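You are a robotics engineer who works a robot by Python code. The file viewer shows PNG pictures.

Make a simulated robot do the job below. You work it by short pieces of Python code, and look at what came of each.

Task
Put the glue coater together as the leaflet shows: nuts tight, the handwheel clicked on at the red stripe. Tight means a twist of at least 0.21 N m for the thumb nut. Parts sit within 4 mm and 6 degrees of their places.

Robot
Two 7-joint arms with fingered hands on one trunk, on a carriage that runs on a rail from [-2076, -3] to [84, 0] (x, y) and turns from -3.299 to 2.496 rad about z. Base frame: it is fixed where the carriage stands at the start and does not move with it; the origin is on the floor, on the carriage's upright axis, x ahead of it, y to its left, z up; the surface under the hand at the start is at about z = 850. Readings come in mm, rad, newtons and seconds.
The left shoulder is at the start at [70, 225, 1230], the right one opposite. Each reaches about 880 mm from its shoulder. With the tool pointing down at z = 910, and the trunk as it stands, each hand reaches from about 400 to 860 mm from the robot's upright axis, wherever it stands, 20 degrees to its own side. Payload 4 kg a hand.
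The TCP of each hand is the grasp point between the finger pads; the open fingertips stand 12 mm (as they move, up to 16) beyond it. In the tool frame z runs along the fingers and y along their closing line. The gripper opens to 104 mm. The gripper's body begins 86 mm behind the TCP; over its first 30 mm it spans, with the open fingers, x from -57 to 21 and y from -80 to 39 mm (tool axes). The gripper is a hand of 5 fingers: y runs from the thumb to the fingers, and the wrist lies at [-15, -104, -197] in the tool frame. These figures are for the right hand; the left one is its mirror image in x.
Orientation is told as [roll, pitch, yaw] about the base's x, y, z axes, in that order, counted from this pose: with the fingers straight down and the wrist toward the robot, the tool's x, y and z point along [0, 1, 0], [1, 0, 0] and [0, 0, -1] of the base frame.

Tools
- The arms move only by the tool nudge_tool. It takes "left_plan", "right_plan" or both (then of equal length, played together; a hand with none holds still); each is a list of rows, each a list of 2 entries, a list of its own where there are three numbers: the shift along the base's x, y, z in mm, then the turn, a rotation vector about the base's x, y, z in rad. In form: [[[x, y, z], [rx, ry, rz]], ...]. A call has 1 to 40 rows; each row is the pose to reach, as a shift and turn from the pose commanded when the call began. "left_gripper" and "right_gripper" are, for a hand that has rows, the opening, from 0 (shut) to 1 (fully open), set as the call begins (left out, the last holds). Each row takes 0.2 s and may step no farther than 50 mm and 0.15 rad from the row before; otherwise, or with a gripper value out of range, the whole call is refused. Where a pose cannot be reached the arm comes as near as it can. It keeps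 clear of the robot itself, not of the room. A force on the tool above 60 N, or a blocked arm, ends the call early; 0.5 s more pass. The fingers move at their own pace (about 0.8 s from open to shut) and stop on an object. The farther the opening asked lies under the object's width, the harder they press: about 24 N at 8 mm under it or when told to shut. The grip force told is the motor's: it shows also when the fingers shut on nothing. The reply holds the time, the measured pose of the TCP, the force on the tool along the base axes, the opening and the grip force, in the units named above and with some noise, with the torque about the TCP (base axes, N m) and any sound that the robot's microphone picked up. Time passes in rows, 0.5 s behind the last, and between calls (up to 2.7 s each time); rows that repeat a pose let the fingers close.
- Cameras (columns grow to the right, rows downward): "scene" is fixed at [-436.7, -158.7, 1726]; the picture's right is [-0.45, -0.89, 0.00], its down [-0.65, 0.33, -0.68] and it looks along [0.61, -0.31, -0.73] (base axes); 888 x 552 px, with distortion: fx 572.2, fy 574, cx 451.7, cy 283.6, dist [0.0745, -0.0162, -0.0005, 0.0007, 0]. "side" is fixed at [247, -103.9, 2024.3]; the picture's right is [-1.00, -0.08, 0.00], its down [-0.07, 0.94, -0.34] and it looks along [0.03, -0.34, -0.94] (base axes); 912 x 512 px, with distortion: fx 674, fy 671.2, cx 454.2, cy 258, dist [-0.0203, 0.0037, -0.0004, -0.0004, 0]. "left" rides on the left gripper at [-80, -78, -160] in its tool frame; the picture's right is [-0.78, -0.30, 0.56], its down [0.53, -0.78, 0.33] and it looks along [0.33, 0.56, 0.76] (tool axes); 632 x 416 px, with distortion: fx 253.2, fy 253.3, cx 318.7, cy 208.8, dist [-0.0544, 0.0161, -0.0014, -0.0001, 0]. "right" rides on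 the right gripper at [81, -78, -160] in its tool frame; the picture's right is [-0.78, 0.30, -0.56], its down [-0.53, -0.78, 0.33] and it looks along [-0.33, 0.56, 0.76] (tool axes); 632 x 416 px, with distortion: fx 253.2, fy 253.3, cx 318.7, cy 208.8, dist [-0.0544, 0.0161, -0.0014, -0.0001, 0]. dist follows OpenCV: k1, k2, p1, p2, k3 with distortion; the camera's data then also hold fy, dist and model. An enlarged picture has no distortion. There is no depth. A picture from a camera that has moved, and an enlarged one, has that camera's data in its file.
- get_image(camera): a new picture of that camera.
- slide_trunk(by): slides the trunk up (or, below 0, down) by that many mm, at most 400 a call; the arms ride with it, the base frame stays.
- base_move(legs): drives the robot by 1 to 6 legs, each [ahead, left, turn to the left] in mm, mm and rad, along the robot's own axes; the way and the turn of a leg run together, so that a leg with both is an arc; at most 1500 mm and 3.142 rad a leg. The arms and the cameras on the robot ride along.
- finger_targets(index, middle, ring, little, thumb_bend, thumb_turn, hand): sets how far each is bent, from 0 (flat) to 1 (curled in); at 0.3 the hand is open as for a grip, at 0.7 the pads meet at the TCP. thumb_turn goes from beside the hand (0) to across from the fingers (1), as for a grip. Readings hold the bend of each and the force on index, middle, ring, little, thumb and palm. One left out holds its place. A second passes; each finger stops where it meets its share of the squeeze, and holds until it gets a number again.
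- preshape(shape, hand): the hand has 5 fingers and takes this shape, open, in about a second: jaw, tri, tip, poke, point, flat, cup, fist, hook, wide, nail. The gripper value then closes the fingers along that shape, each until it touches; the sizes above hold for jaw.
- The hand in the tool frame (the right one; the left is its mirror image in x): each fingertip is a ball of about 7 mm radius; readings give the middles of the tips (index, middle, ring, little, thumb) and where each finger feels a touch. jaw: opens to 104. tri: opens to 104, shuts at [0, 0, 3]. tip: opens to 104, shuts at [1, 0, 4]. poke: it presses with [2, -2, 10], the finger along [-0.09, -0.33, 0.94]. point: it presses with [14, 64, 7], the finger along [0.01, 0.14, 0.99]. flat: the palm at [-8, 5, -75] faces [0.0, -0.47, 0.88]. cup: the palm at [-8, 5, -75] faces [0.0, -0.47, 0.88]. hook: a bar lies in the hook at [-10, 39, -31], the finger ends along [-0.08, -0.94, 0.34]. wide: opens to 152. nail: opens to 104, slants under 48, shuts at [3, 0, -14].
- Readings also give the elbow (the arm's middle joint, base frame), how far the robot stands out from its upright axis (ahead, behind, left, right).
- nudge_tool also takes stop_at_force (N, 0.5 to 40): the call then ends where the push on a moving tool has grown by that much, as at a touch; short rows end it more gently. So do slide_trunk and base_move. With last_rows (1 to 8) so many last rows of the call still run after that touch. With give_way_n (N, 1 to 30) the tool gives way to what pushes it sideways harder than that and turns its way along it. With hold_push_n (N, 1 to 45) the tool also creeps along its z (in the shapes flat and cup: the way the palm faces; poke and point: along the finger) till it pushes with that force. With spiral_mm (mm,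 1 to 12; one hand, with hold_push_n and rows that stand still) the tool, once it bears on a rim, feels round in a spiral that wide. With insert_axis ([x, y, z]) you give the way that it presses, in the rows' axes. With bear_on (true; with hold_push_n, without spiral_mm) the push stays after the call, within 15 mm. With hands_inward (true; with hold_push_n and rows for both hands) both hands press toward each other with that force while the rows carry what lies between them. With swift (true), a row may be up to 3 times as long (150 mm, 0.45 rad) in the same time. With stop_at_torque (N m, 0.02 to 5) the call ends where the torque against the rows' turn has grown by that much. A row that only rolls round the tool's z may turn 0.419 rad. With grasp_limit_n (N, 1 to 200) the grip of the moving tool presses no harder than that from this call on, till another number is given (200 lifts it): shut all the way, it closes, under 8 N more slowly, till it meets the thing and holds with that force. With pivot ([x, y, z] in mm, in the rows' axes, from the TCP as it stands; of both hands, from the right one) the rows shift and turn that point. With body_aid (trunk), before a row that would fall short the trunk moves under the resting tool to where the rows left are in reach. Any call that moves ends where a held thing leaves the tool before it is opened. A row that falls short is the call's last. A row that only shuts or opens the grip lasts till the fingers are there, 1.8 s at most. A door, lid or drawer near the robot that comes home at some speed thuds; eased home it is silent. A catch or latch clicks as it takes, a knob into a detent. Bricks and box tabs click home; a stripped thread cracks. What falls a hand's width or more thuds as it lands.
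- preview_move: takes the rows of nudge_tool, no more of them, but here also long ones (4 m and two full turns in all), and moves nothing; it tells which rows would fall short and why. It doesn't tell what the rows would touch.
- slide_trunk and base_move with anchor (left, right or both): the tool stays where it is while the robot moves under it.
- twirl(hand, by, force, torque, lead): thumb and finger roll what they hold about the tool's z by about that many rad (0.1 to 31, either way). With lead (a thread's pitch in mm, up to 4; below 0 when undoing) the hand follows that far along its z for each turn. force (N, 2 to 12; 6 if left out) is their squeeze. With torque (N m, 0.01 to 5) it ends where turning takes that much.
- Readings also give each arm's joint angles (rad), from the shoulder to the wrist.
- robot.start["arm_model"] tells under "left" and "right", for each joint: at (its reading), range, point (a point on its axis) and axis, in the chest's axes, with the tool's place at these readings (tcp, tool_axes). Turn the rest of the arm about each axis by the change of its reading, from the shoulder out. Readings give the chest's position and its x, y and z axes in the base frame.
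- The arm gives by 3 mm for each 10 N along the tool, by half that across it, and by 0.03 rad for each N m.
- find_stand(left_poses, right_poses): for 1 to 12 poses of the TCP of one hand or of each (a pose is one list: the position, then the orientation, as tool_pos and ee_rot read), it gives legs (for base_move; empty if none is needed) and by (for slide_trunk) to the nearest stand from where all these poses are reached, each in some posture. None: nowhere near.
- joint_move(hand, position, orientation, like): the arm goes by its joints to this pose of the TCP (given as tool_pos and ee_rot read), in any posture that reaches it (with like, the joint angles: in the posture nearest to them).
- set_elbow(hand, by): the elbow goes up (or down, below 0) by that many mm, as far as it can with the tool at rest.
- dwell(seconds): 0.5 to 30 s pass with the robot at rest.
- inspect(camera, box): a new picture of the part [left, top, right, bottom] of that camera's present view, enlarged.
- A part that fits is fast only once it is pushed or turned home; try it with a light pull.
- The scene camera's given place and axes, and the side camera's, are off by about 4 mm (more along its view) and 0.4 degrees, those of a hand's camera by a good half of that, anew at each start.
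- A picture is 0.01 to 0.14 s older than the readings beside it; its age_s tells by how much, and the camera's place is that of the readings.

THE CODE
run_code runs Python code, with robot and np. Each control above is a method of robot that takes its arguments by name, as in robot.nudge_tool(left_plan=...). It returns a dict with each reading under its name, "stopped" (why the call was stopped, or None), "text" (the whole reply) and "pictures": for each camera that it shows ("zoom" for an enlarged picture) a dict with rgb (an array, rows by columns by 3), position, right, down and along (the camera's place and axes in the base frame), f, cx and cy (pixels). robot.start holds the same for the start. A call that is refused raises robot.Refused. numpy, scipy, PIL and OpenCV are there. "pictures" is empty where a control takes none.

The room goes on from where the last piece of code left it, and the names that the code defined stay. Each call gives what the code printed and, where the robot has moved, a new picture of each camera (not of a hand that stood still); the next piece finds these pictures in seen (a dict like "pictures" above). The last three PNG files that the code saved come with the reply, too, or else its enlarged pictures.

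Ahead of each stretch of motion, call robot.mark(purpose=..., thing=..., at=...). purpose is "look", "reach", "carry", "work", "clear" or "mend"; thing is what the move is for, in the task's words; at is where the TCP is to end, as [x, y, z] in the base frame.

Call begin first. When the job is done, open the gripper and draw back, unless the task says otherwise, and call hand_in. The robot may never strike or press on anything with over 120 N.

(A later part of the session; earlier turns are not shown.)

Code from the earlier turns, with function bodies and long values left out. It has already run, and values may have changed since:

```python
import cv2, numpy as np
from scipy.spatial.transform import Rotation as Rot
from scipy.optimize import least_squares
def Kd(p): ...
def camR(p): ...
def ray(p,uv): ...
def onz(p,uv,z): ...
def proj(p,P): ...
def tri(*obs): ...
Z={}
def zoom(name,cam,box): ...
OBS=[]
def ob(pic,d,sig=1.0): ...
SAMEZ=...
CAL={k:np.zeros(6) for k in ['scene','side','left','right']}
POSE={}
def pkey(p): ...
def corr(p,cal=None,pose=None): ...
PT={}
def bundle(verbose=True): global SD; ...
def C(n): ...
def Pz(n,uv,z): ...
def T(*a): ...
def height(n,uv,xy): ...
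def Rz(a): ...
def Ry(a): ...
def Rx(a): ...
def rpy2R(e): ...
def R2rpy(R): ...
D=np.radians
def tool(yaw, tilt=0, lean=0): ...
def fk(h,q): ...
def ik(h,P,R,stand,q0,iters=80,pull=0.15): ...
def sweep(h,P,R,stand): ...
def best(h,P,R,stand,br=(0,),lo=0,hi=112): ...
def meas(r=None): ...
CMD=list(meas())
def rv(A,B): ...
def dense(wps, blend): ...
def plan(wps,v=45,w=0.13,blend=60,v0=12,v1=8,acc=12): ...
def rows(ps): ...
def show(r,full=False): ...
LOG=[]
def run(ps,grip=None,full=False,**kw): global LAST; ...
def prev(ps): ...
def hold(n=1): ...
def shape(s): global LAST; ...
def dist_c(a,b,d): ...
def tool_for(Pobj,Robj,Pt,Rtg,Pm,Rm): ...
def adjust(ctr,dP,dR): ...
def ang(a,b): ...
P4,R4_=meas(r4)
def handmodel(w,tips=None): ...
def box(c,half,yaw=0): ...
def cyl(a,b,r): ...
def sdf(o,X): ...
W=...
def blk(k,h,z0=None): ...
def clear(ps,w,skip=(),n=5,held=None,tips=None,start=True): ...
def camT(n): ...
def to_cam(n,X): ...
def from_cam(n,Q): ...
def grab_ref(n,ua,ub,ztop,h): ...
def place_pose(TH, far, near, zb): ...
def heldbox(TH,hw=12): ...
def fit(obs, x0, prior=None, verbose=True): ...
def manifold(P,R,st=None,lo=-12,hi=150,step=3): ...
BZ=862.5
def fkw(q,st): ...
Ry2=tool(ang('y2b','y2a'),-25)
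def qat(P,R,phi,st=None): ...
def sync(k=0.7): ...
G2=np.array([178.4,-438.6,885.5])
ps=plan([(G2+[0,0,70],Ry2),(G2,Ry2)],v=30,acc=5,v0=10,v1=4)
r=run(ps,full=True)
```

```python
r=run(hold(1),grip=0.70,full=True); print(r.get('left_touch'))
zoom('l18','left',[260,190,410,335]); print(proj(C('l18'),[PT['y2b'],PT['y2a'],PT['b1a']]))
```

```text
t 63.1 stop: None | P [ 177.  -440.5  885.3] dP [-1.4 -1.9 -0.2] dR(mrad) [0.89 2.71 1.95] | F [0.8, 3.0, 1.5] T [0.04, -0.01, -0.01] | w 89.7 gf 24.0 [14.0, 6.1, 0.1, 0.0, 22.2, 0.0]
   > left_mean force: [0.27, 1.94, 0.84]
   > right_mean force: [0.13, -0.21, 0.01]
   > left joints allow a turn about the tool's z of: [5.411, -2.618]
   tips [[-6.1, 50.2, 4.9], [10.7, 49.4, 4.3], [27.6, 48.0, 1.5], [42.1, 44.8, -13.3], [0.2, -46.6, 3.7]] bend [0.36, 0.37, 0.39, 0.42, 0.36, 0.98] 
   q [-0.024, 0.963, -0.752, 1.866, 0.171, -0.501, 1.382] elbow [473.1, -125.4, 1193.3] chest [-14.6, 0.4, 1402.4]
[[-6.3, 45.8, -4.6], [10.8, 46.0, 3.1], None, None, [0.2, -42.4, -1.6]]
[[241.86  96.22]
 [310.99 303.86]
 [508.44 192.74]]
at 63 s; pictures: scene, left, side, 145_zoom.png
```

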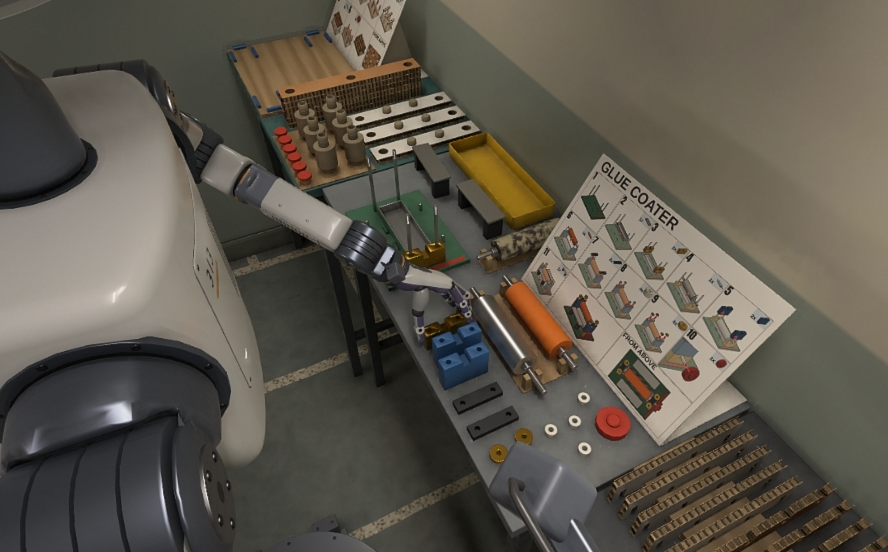

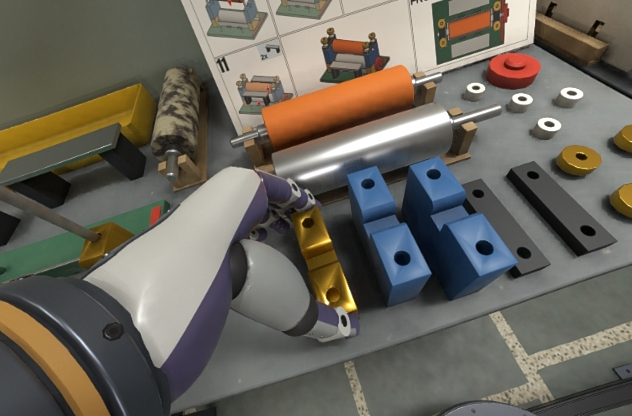

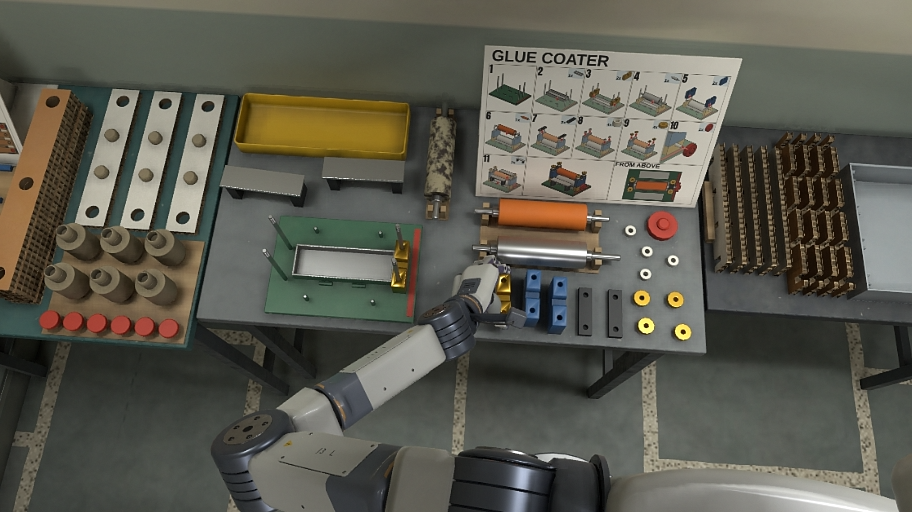

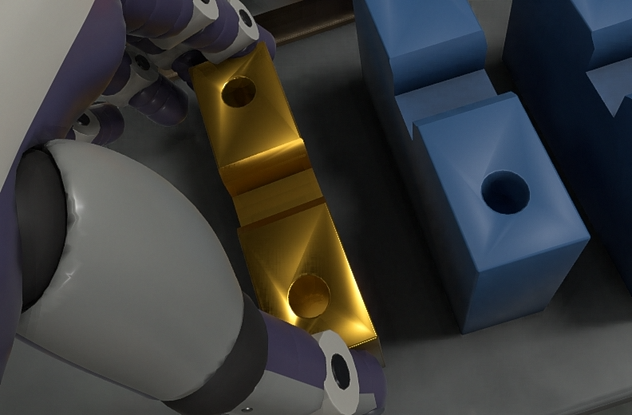

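```python
offs=[];rots=[]
for n,t in [('l2_a',9.2),('l3',12.3),('l4',14.7),('l5',19.4),('l6',21.1),('l7',23.0),('l9',32.6),('l10',34.1),('l11',35.2),('l12',40.1),('l13',42.3),('l14',44.4),('l16a',59.5),('l17',61.8),('l18',63.1)]:
    rr=[l for l in LOG if abs(l[2]['time']-t)<0.15][0][2]; P_,R_=meas(rr); offs.append(R_.T@(Z[n]['position']-P_)); rots.append(R_.T@camR(Z[n]))
MOFF=np.mean(offs,0); MROT=Rot.from_matrix(rots).mean().as_matrix(); print(MOFF,np.std(offs,0),np.std([rv(a,MROT) for a in rots],0)*1e3)
def cam2tool(Q):
    e=CAL['left']; o=MOFF+MROT@e[:3]; R=MROT@Rot.from_rotvec(e[3:]*1e-3).as_matrix(); return np.atleast_2d(Q)@R.T+o
def toolpose(n):
    # TCP pose from a hand-camera picture (with the fit's corrections)
    o,R=camT(n); e=CAL['left']; Rm_=R@(MROT@Rot.from_rotvec(e[3:]*1e-3).as_matrix()).T; return o-Rm_@(MOFF+MROT@e[:3]),Rm_
print(toolpose('l18')[0],meas()[0])
QH,XH=grab_ref('l18',(238,91),(309.5,295),892.3,42); TH=cam2tool(QH); print(TH)
Pq,Rq=place_pose(TH,PT['Bt'],PT['At'],1010.2+7); print(Pq,np.degrees(R2rpy(Rq)))
W.pop('y2',None)
P0=CMD[0].copy()
ps=plan([(P0+[0,1,55],CMD[1],35),((P0[0]+40,P0[1]-5,1085),None,90),((Pq[0],Pq[1],1085),Rq,25),(Pq,Rq)],v0=6,v1=4,acc=9)
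clear(ps,86,held=heldbox(TH),skip=('bench','base')); prev(ps+[(Pq-[0,0,d],Rq) for d in range(20,161,20)])
```

```text
[ -80.86  -78.39 -159.54] [0.87 0.72 0.69] [1.34 1.57 1.35]
[ 178.06 -440.02  885.09] [ 177.  -440.5  885.3]
holes [ 180.51 -471.21  892.3 ] [ 177.18 -411.22  892.3 ] spacing 60.08053015592472
[[ -2.12  31.25  -7.08]
 [ -2.68 -28.83  -6.61]
 [ 15.68  31.38  30.97]
 [ 15.12 -28.7   31.43]]
[ 573.41 -483.09 1051.99] [-25.07   0.18 -90.3 ]
clearance: steel 5.0 middle1 r1 | studB 6.8 HELD r17 | studA 6.9 HELD r17 | post219-531 13.5 ring1 r1 | board 17.7 ring2 r1
25 rows: every row is in reach
at 63 s; pictures: scene, side
```

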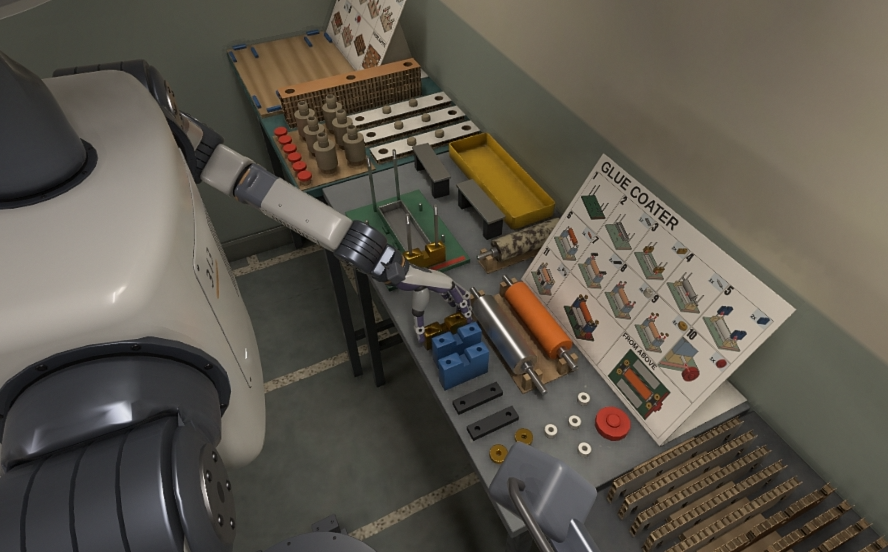

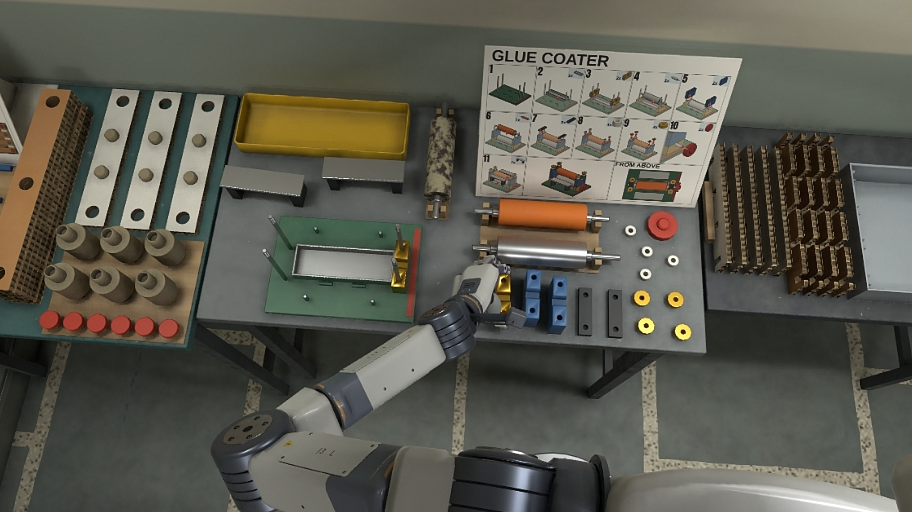

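```python
robot.mark(purpose='carry',thing='brass bearing block',at=[573,-483,897])
Pq=Pq+[0,0.8,2]
ps=plan([(P0+[0,1,55],CMD[1],35),((P0[0]+40,P0[1]-5,1090),None,90),((Pq[0],Pq[1],1090),Rq,25),(Pq,Rq)],v0=6,v1=4,acc=9)
r=run(ps,full=True)
zoom('l19','left',[260,190,410,335]); zoom('c19','scene',[325,95,445,205]); zoom('s19','side',[215,180,325,290])
print(proj(C('l19'),from_cam('l19',QH)))
```

```text
t 67.3 stop: None | P [ 572.8 -483.7 1051.5] dP [-0.61 -1.41 -2.49] dR(mrad) [ 1.91 -2.48  3.08] | F [0.4, -0.2, -6.4] T [0.01, 0.02, 0.05] | w 89.7 gf 24.1 [14.0, 6.4, 0.0, 0.1, 20.5, 0.0]
   > left joints allow a turn about the tool's z of: [0.175, -1.222]
   tips [[-6.1, 50.2, 4.9], [12.1, 50.3, 3.3], [27.6, 48.0, 1.5], [43.0, 45.9, -14.2], [0.2, -46.6, 3.7]] bend [0.36, 0.36, 0.39, 0.41, 0.36, 0.99] 
   q [-0.89, 1.901, -0.288, 1.145, 0.574, 0.794, 1.723] elbow [515.4, -213.8, 1454.2] chest [-13.8, 0.8, 1402.2]
[[238.    91.  ]
 [309.5  295.  ]
 [264.72 151.92]
 [328.32 330.87]]
at 67 s; pictures: scene, left, side, 150_zoom.png, 151_zoom.png, 152_zoom.png
```

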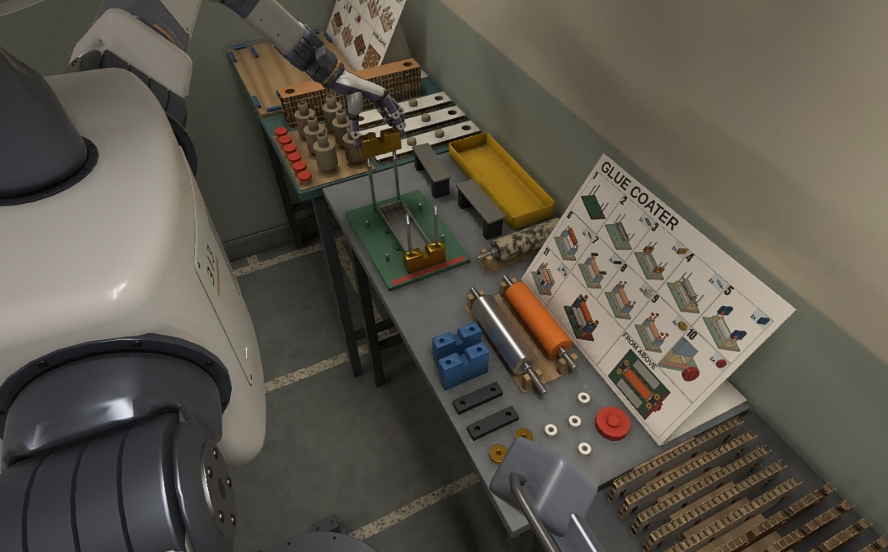

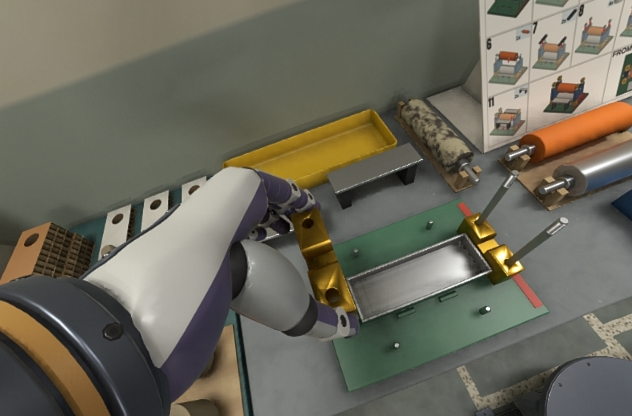

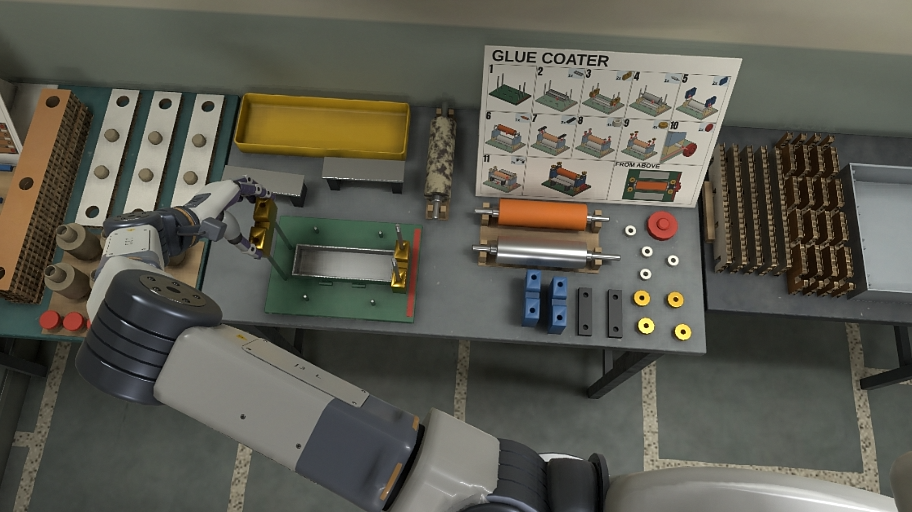

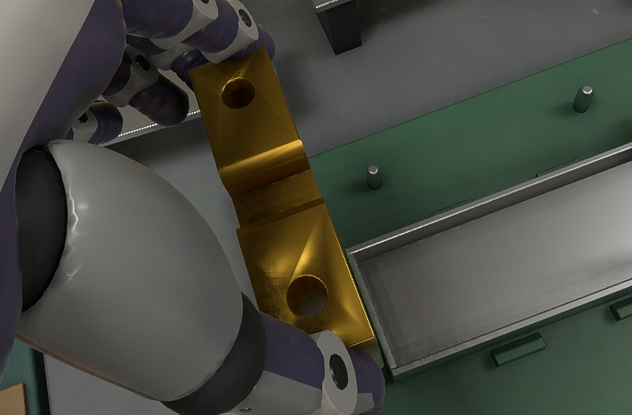

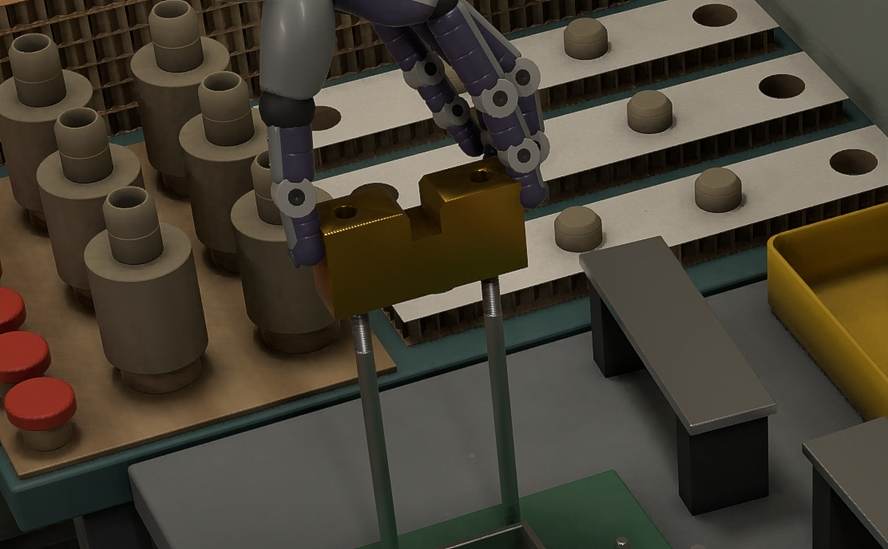

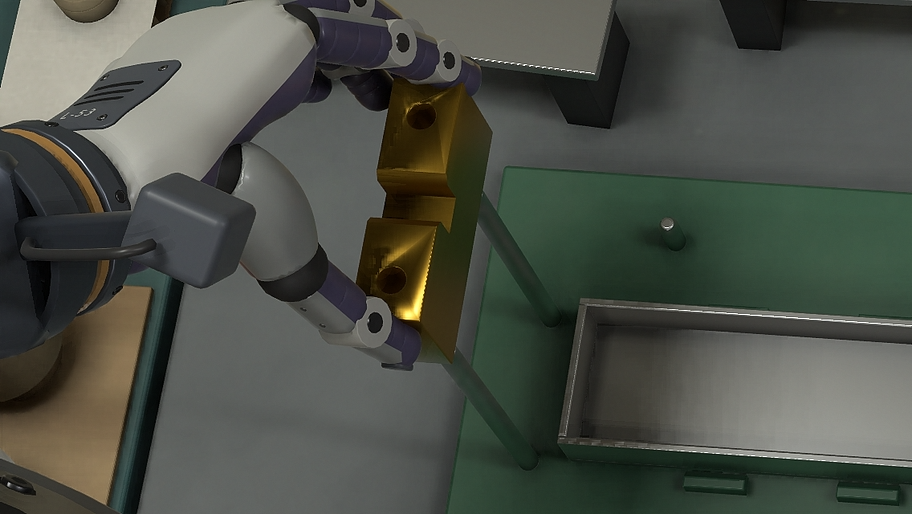

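```python
zoom('l19b','left',[380,150,590,380])
ob('l19',{'pinB':(372,170),'pinD':(587,89)},1.0)
def refine(n,extra=None):
    # refit only this hand-camera picture's pose from its fixed points
    key=pkey(Z[n]); oo=[o for o in OBS if pkey(Z[o[1]])==key]
    def res(e):
        return np.concatenate([(proj(corr(Z[p],pose=e),PT[k])[0]-uv)/max(s,1.3) for k,p,uv,s in oo]+[e/np.array([.7,.7,.7,1.3,1.3,1.3])])
    s=least_squares(res,np.zeros(6)); POSE[key]=s.x; print('pose corr',s.x,'res',np.round(np.linalg.norm(s.fun[:-6].reshape(-1,2),axis=1),1))
refine('l19')
obs=[('l19',(0,-30,0),(237.5,93)),('l19',(0,30,0),(307,296.5)),('l19',(-12,44,0),(374,339)),('l19',(-12,-44,0),(266,45)),('l19',(12,-44,0),(190,70)),
('c19',(0,30,0),(345,212)),('c19',(0,-30,0),(480,176)),('c19',(-12,44,0),(324,233)),('c19',(-12,44,-42),(337,319)),('c19',(-12,-44,0),(524,181)),('c19',(-12,-44,-42),(527,266)),
('s19',(0,-30,0),(420,116)),('s19',(0,30,0),(391,280)),('s19',(-12,44,0),(419,322)),('s19',(-12,44,-42),(452,362)),('s19',(-12,-44,0),(463,83)),('s19',(-12,-44,-42),(493,132)),('s19',(12,-44,0),(394,79))]
Pb,Rb=fit(obs,(np.array([574,-485,1058.]),np.eye(3)))
print([Pb+Rb@np.array([0,s,-42]) for s in(30,-30)],PT['At'],PT['Bt']); print(from_cam('l19',QH))
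print(proj(C('c19'),[PT['At']-[0,0,20],PT['Bt']-[0,0,20]]),proj(C('s19'),[PT['Ab'],PT['Bb'],PT['pinB']]))
prev([(CMD[0]-[0,0,d],CMD[1]) for d in range(10,165,14)])
```

```text
pose corr [ 0.31 -0.24 -0.03  0.32  0.44  0.04] res [0.8 0.5]
fit [ 574.29 -483.96 1058.12] rpy [ 0.43 -0.2  -0.18] res [0.1 1.1 1.  4.3 3.2 0.7 0.3 1.7 3.  2.3 1.9 1.7 0.5 0.7 2.7 1.3 0.6 1.6]
[array([ 574.53, -453.64, 1016.34]), array([ 574.34, -513.64, 1015.89])] [ 573.94 -454.33 1010.14] [ 574.32 -514.32 1010.16]
[[ 573.88 -514.04 1058.62]
 [ 573.32 -453.96 1058.61]
 [ 573.9  -514.04 1016.62]
 [ 573.34 -453.97 1016.61]]
[[364.15 349.09]
 [492.97 311.81]] [[528.79 460.29]
 [551.35 317.34]
 [667.51 222.96]]
12 rows: every row is in reach
at 67 s; pictures: scene, side, 154_zoom.png
```

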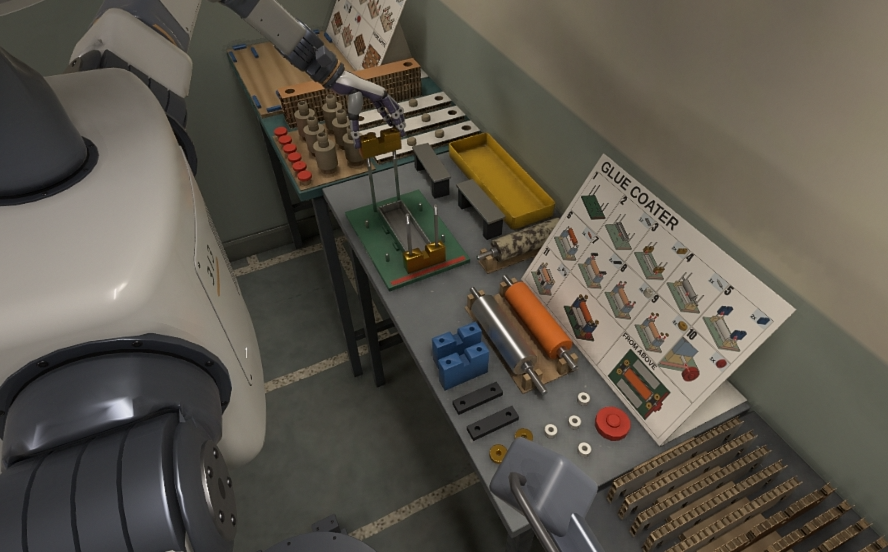

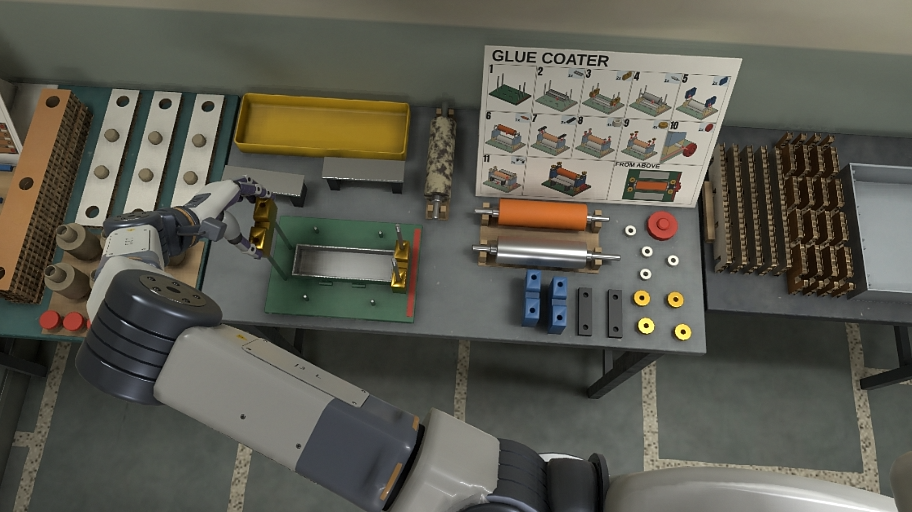

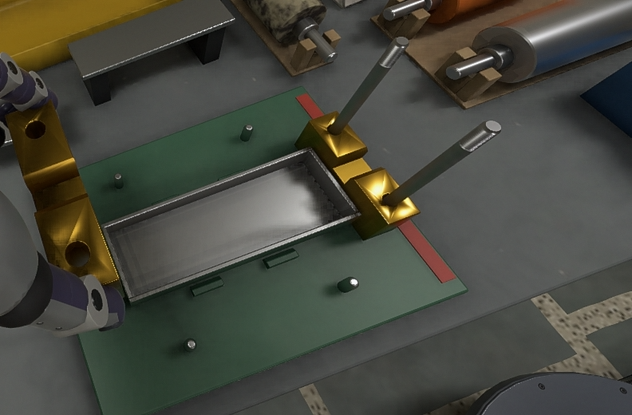

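```python
P1,R1=adjust((574.3,-484,1016.3),(0,-0.5,0),Rx(D(-0.3))@Rz(D(0.3)))
r=run([(P1+[0,0,-d],R1) for d in (2,6,10,15,20,25,30)],stop_at_force=7,full=True)
prev([(CMD[0]-[0,0,d],CMD[1]) for d in range(10,135,14)])
```

```text
t 69.8 stop: None | P [ 572.4 -483.1 1025. ] dP [-1.   -0.5   1.02] dR(mrad) [-0.85  3.52  5.85] | F [-0.3, 0.6, -6.1] T [-0.01, 0.02, 0.02] | w 89.6 gf 23.6 [13.8, 7.2, 0.1, 0.1, 21.3, 0.0]
   > left joints allow a turn about the tool's z of: [0.0, -1.222]
   tips [[-6.7, 50.2, 5.2], [10.8, 50.5, 3.4], [27.6, 48.0, 1.5], [42.6, 46.4, -13.6], [1.0, -47.1, 4.2]] bend [0.36, 0.36, 0.39, 0.41, 0.36, 0.99] 
   q [-1.086, 1.869, -0.103, 1.1, 0.592, 0.782, 1.691] elbow [516.7, -218.1, 1431.4] chest [-14.0, 1.0, 1402.3]
9 rows: left hand would fall short: row 2, 3, 4, 5, 6, 7, 8, 9 (row 2: joint 1 at its end (1 is at the shoulder); short by 16.0 mm and 0.0 rad; another posture of the arm reaches the last pose; with body_aid the robot looks for a place from which the rows are in reach)
at 70 s; pictures: scene, left, side
```

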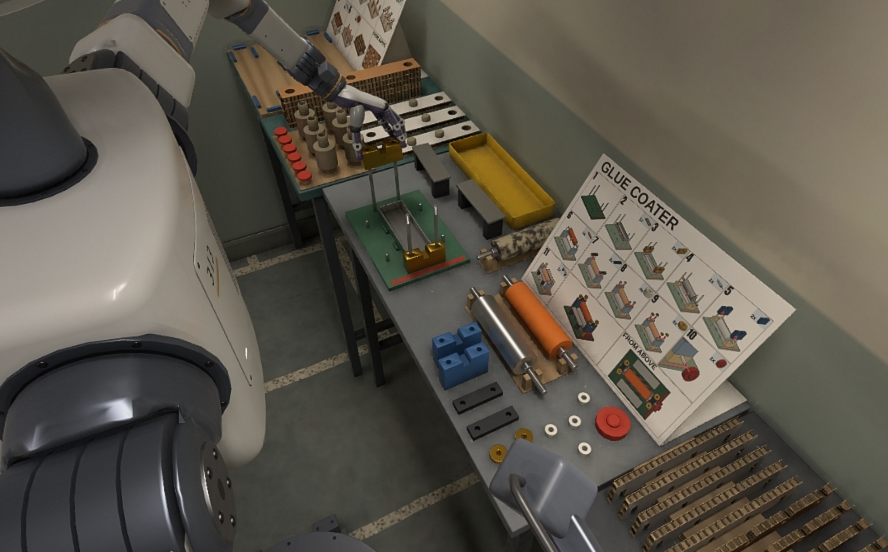

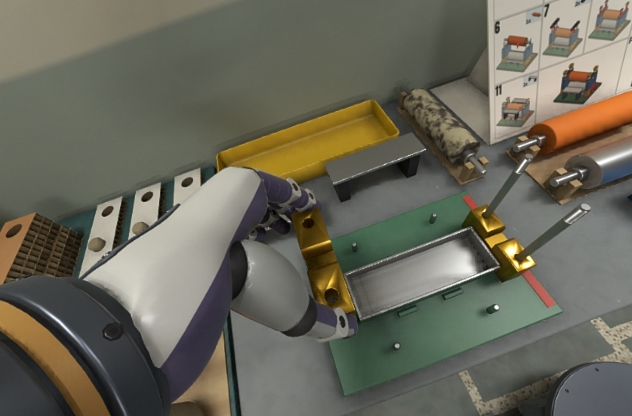

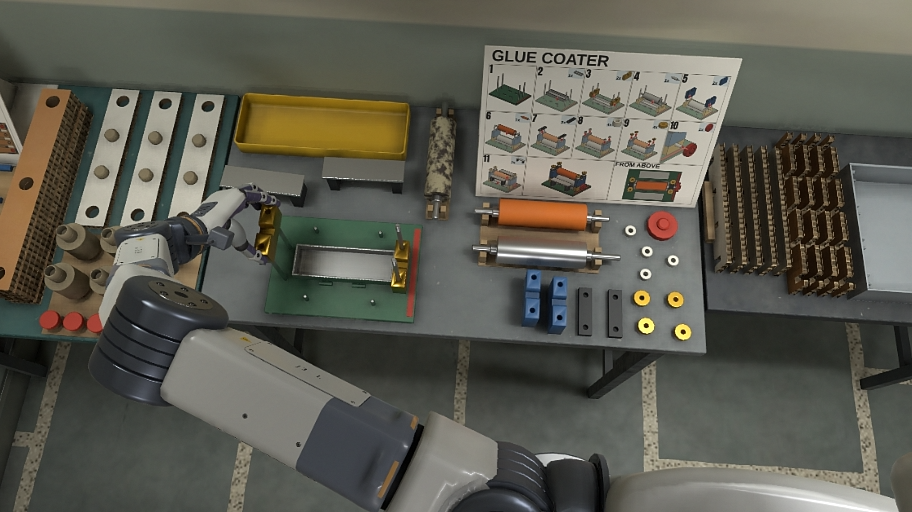

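```python
LAST=robot.slide_trunk(by=-129); CMD[0]=CMD[0]+[0,0,-129]; show(LAST,True); print(LAST.get('left_touch'))
zoom('c20','scene',[335,160,445,250]); zoom('s20','side',[235,200,345,310])
```

```text
t 71.9 stop: None | P [ 573.4 -485.1  899.4] dP [ 0.   -2.5   4.42] dR(mrad) [-2.85  3.52  4.84] | F [1.8, 1.9, -0.4] T [0.02, -0.01, -0.06] | w 87.4 gf 24.1 [12.7, 6.8, 0.1, 0.0, 20.1, 0.0]
   tips [[-5.8, 49.1, 3.8], [11.6, 49.9, 4.0], [27.6, 48.0, 1.5], [42.6, 46.4, -13.6], [0.4, -46.7, 3.7]] bend [0.37, 0.37, 0.39, 0.41, 0.37, 0.98] 
   q [-1.084, 1.878, -0.119, 1.094, 0.606, 0.792, 1.688] elbow [516.3, -220.6, 1301.9] chest [-13.4, 0.4, 1272.3]
[[-6.0, 44.1, -2.0], [11.8, 44.9, 4.0], None, None, [-0.9, -42.8, -0.1]]
at 72 s; pictures: scene, right, left, side, 161_zoom.png, 162_zoom.png
```

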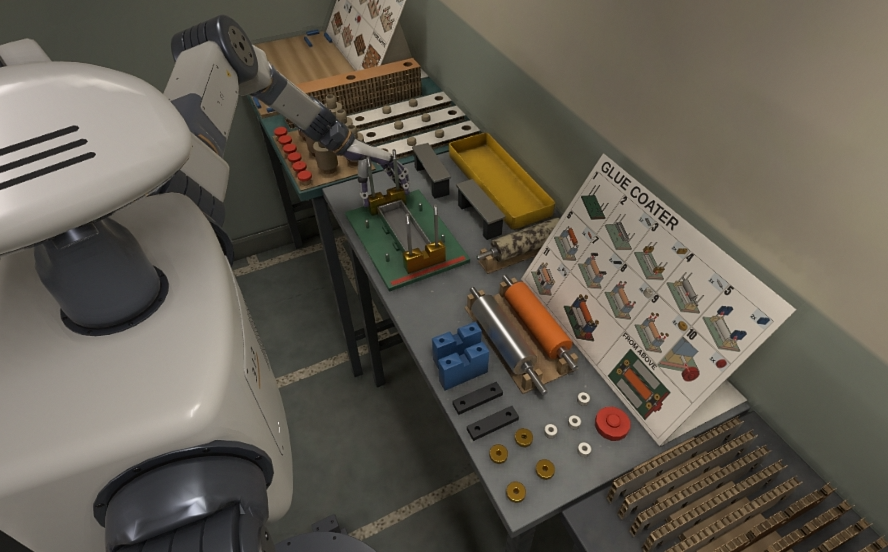

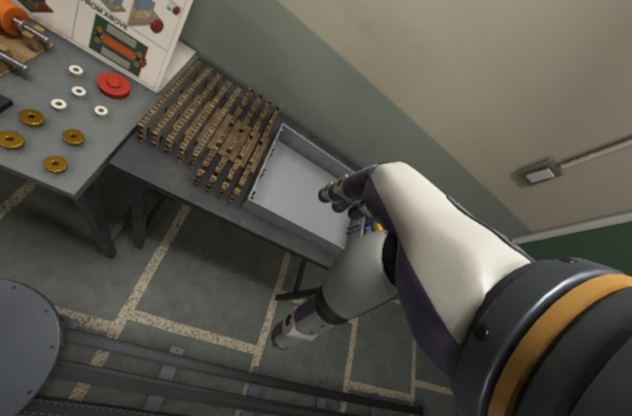

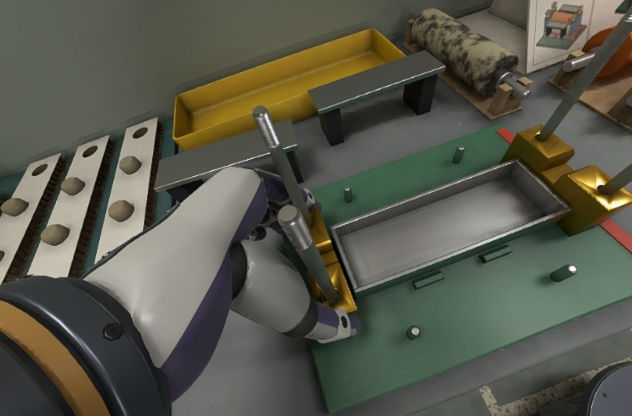

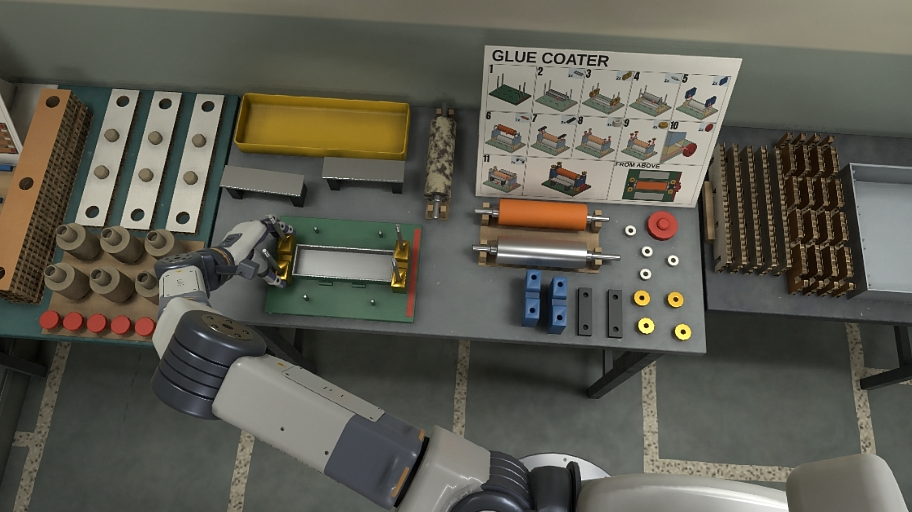

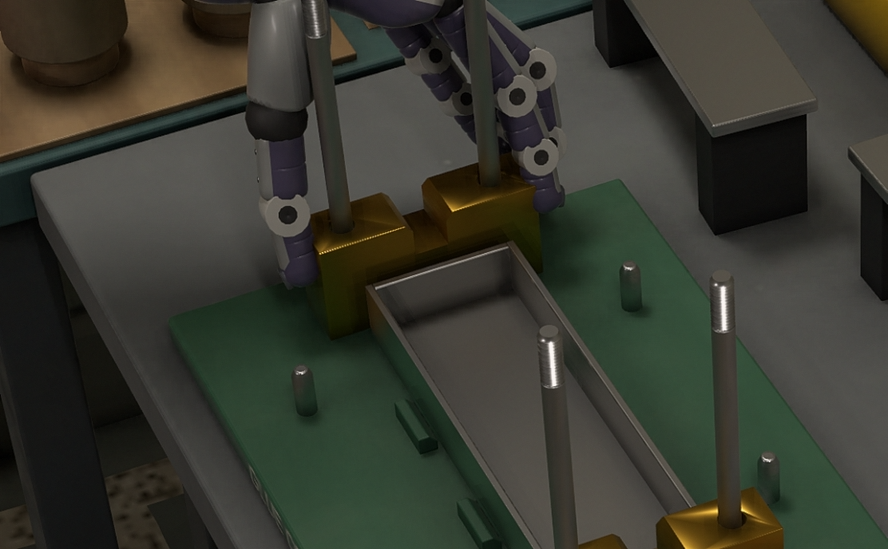

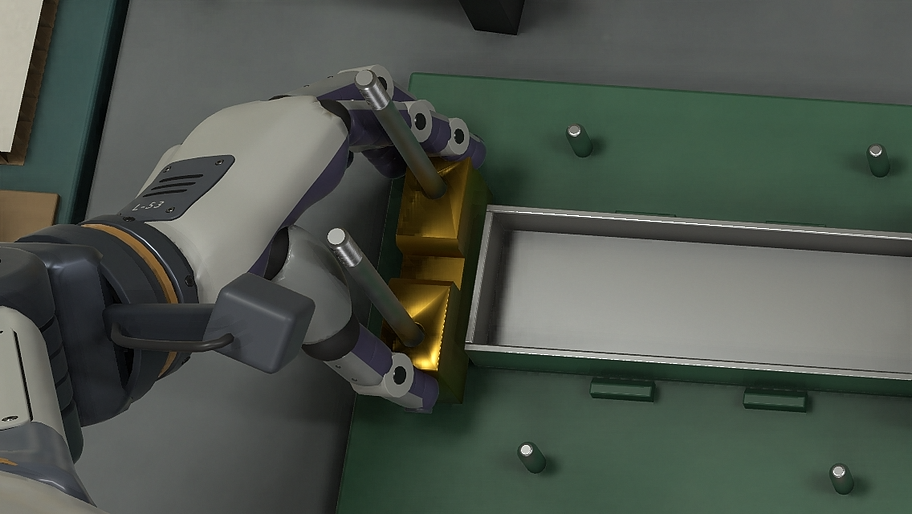

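```python
print(height('c20',(319,252),np.array([562.0,-440.3])),height('c20',(332,337),np.array([562.0,-440.3])))
Pm,Rm=meas()
for nm,a,b in [('iPIP',(419,121),(517,96)),('iDIP',(457,136),(541,157)),('thIP',(399,375),(287,215)),('mPIP',(381,83),(540,70)),('thMCP',(330,342),(277,118))]:
    X,e=T(('s20',a),('c20',b)); print(nm,Rm.T@(X-Pm),e)
P12,R12=toolpose('l12')
for nm,u,x in [('mPIP',(567,168),1),('iPIP',(553,192),-15.5),('iDIP',(573,253),-14),('lPIP',(461,154),38),('lDIP',(489,197),37)]:
    o,v=ray(C('c12'),u); o=R12.T@(o-P12); v=R12.T@v; print(nm,o+v*(x-o[0])/v[0])
# silhouette of the middle finger at the tray grip
P5,R5=toolpose('l5')
for nm,u,x in [('mPIP',(569,169),1.5)]:
    o,v=ray(C('c5'),u); o=R5.T@(o-P5); v=R5.T@v; print(nm,o+v*(x-o[0])/v[0])
for nm,a,b in [('mDIP',(459,305),(378,262)),('mPIP',(459,278),(377,216))]:
    X,e=T(('s4',a),('c4',b)); print(nm,R4_.T@(X-P4),e)
```

```text
(np.float64(904.8591882613626), np.float64(0.18401676444392595)) (np.float64(863.9899359790676), np.float64(0.5973577958126484))
iPIP [-16.02  42.46 -35.1 ] [0.0, 0.0]
iDIP [-13.31  46.66  -9.82] [0.1, 0.1]
thIP [ -9.42 -51.73 -16.29] [0.1, 0.1]
mPIP [  3.33  59.34 -37.56] [0.1, 0.1]
thMCP [ -4.48 -46.94 -49.94] [2.1, 2.1]
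mPIP [  1.    59.83 -40.98]
iPIP [-15.5   45.97 -37.77]
iDIP [-14.    49.47 -13.14]
lPIP [ 38.    32.78 -49.26]
lDIP [ 37.    39.88 -30.48]
mPIP [  1.5   56.3  -37.49]
mDIP [  6.82  54.72 -13.44] [1.2, 1.2]
mPIP [  8.15  61.64 -40.46] [0.6, 0.6]
at 72 s; pictures: none, as the robot has not moved
```

```python
def handmodel(w,tips=None):
    f=(w-62)/42; yt=w/2+7; S=[];N=[]
    def chain(nm,pts,rs):
        for i in range(len(pts)-1):
            for t in np.linspace(0,1,5): S.append(np.r_[(1-t)*np.array(pts[i])+t*np.array(pts[i+1]),(1-t)*rs[i]+t*rs[i+1]]); N.append(nm+str(i))
    tp=[(-6,yt,4),(11,yt,4.3),(27.5,yt+1,0.3),(43,yt-1,-12-7*max(f,0)),(0,-yt-1,2.8)] if tips is None else tips
    for i,(nm,m,p,d) in enumerate([('index',(-13,24,-78),(-8,44+4*f,-36),(-6.5,42+12*f,-11)),('middle',(8,29,-81),(10,57+7*f,-38),(10.5,49+16*f,-12.5)),('ring',(30,24,-80),(28,48+6*f,-40),(28,45+14*f,-16)),('little',(48,15,-80),(46,32+4*f,-49),(44,35+10*f,-30))]):
        chain(nm,[m,p,d,tp[i]],[10.5,9,8.5,7.3])
    chain('thumb',[(0,-28,-92),np.array([-3,-36-3*f,-70]),np.array([-1,-44.5-6*f,-49]),np.array([0,-42-17*f,-17]),tp[4]],[19,18,11,9.3,7.5])
    for x in(-6,16,40): chain('palm',[(x,14,-92),(x,-45,-128)],[18,19])
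    chain('cuff',[(15,-62,-142),(15,-104,-197)],[36,54]); chain('cam',[(0,-88,-172),(-60,-86,-170)],[11,11]); S.append(np.array([-84,-86,-170,30])); N.append('cambox')
    return np.array(S),N
W['y2']=box((574.1,-484.3,BZ+21),(44,12,21),90)
robot.mark(purpose='clear',thing='brass bearing block',at=[575,-484,1030])
r=run(hold(1),grip=0.96)
LAST=robot.slide_trunk(by=128); CMD[0]=CMD[0]+[0,0,128]; show(LAST,True); sync()
print('notch',height('c15b',(416,311),np.array([352.3,-477.3])),height('c15b',(466,293),np.array([352.3,-492])),height('c15b',(261,318),np.array([352.3,-440.7])))
for lean in (0,6,10,14):
    for dz in (0,3):
        R=tool(-90,0,lean); P=np.array([104.5,-531.3,885.2])-R@[0,0.5,dz]
        print(lean,dz,end=' '); clear([(P-R@[0,0,60],R),(P,R)],56,start=False,n=4)
zoom('l21','left',[290,130,590,400])
```

```text
t 74.4 stop: None | P [ 575.  -483.2  896.9] dP [ 1.6  -0.6   1.92] dR(mrad) [-1.85  3.52  5.84] | F [-0.4, -0.2, 0.5] T [0.0, 0.03, 0.02] | w 98.1 gf 0.0 [0.1, 0.0, 0.1, 0.0, 0.0, 0.0]
   > left_mean force: [0.05, 0.01, -0.87]
   > right_mean force: [0.06, 0.1, -0.02]
   > left joints allow a turn about the tool's z of: [0.0, -1.222]
t 76.7 stop: None | P [ 573.1 -483.8 1024.9] dP [-0.3  -1.2   1.92] dR(mrad) [-1.85  3.52  5.84] | F [0.3, -0.3, -0.2] T [0.01, -0.01, -0.01] | w 98.1 gf 0.1 [0.1, 0.0, 0.0, 0.1, 0.0, 0.0]
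   tips [[-5.4, 57.2, 3.2], [10.1, 57.4, 4.1], [26.6, 56.5, 0.8], [42.6, 56.1, -19.1], [-0.1, -57.9, 1.5]] bend [0.32, 0.32, 0.32, 0.32, 0.32, 0.97] 
   q [-1.087, 1.878, -0.119, 1.093, 0.613, 0.794, 1.686] elbow [521.0, -217.8, 1427.5] chest [-14.2, -0.6, 1399.6]
notch (np.float64(891.1802265231086), np.float64(1.5220200271975974)) (np.float64(890.5391066488438), np.float64(0.5471173125039324)) (np.float64(905.2312347780479), np.float64(1.0295271240279749))
0 0 clearance: orange -3.0 middle1 r1 | steel 2.4 index2 r1 | b1 2.9 thumb2 r1 | b2 5.5 thumb2 r1
0 3 clearance: orange -1.7 middle1 r1 | steel 2.2 index2 r1 | b1 3.0 thumb2 r1 | b2 6.4 thumb2 r1
6 0 clearance: orange 0.6 middle1 r1 | b1 2.2 thumb2 r1 | steel 2.4 index2 r1 | b2 2.6 thumb2 r1
6 3 clearance: steel 2.2 index2 r1 | b1 2.3 thumb2 r1 | orange 2.4 middle1 r1 | b2 2.6 thumb2 r1
10 0 clearance: b2 0.0 thumb2 r1 | b1 2.3 thumb2 r1 | steel 2.4 index2 r1 | orange 3.2 middle2 r1
10 3 clearance: b2 1.0 thumb2 r1 | steel 2.2 index2 r1 | b1 2.3 thumb2 r1 | orange 5.0 middle2 r1
14 0 clearance: b2 -1.2 thumb2 r1 | b1 2.2 thumb2 r1 | steel 2.4 index2 r1 | orange 5.5 middle2 r1
14 3 clearance: b2 -1.1 thumb2 r1 | steel 2.2 index2 r1 | b1 2.3 thumb2 r1 | orange 7.3 middle2 r1
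at 77 s; pictures: scene, right, left, side, 166_zoom.png
```

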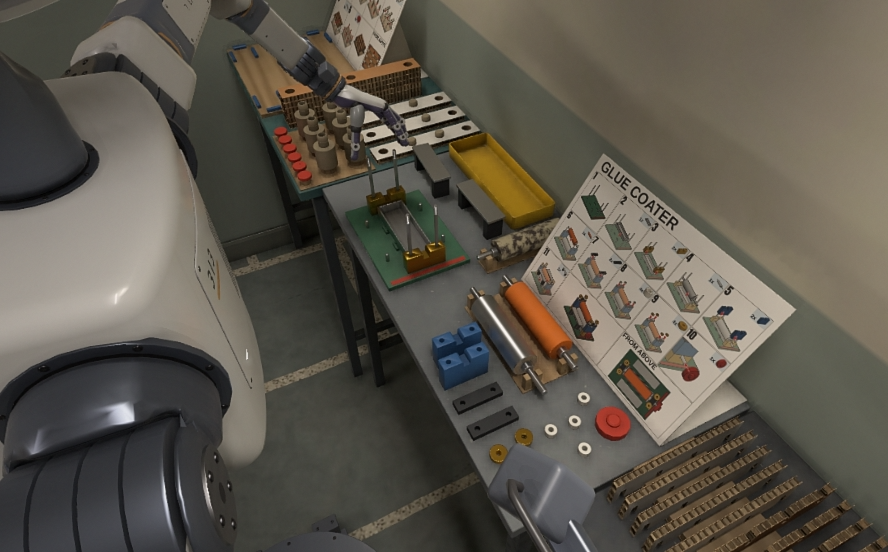

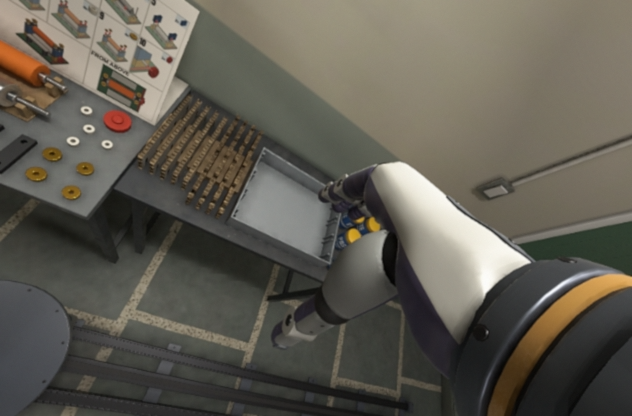

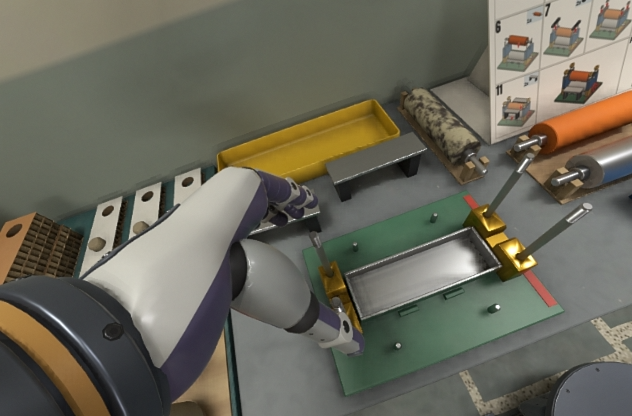

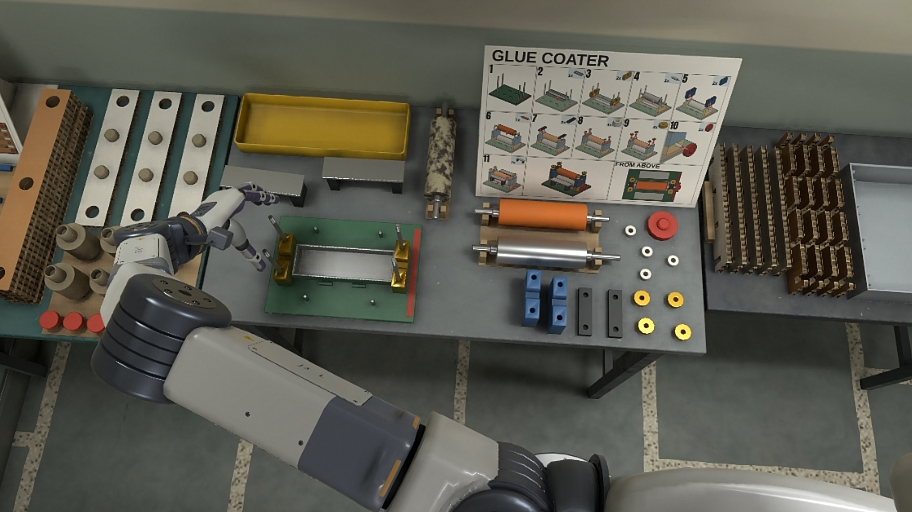

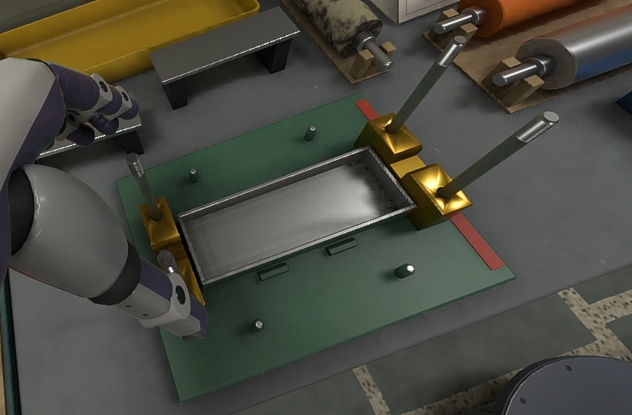

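```python
robot.mark(purpose='reach',thing='steel roller',at=[105,-531,886])
Rs=tool(-90,0,8); Gs=np.array([104.7,-531.3,885.2])-Rs@[0,0.5,0.5]; Hs=Gs-Rs@[0,0,50]
P0=CMD[0].copy()
ps=plan([(P0+[0,0,45],CMD[1],35),((330,-505,1075),tool(-90,-5,4),60),((Hs[0]+20,Hs[1],1050),None,70),(Hs-Rs@[0,0,40],Rs,30),(Hs,Rs)],v0=10,v1=6,acc=10)
clear(ps,70); prev(ps+[(Gs,Rs)])
r=run(ps,grip=0.55,full=True); sync()
zoom('l22','left',[240,150,500,380]); print(proj(C('l22'),[PT['b1b'],PT['b2b'],PT['b2a'],PT['stE-']]))
```

```text
clearance: studB 3.5 middle2 r1 | studA 7.6 thumb3 r1 | b2 8.2 thumb3 r17 | b1 8.8 thumb3 r17 | steel 29.8 middle2 r17
18 rows: every row is in reach
t 80.9 stop: None | P [ 106.2 -522.1  934.3] dP [ 1.5   1.68 -0.84] dR(mrad) [ 1.63  1.98 -3.48] | F [-0.4, 0.7, 0.5] T [0.01, 0.01, 0.0] | w 56.5 gf 0.1 [0.1, 0.1, 0.0, 0.1, 0.0, 0.0]
   > left joints allow a turn about the tool's z of: [4.189, -1.745]
   tips [[-5.3, 35.6, 3.3], [11.2, 35.8, 4.0], [27.7, 36.4, -0.2], [42.8, 38.3, -12.4], [-0.1, -35.4, 3.2]] bend [0.49, 0.48, 0.48, 0.48, 0.48, 1.0] 
   q [0.234, 0.576, -0.785, 1.874, -0.084, -1.154, 1.038] elbow [369.2, -187.6, 1118.6] chest [-14.3, 0.7, 1400.1]
[[240.02 341.26]
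 [348.67 325.09]
 [440.02 562.51]
 [542.2   63.41]]
at 81 s; pictures: scene, left, side, 170_zoom.png
```

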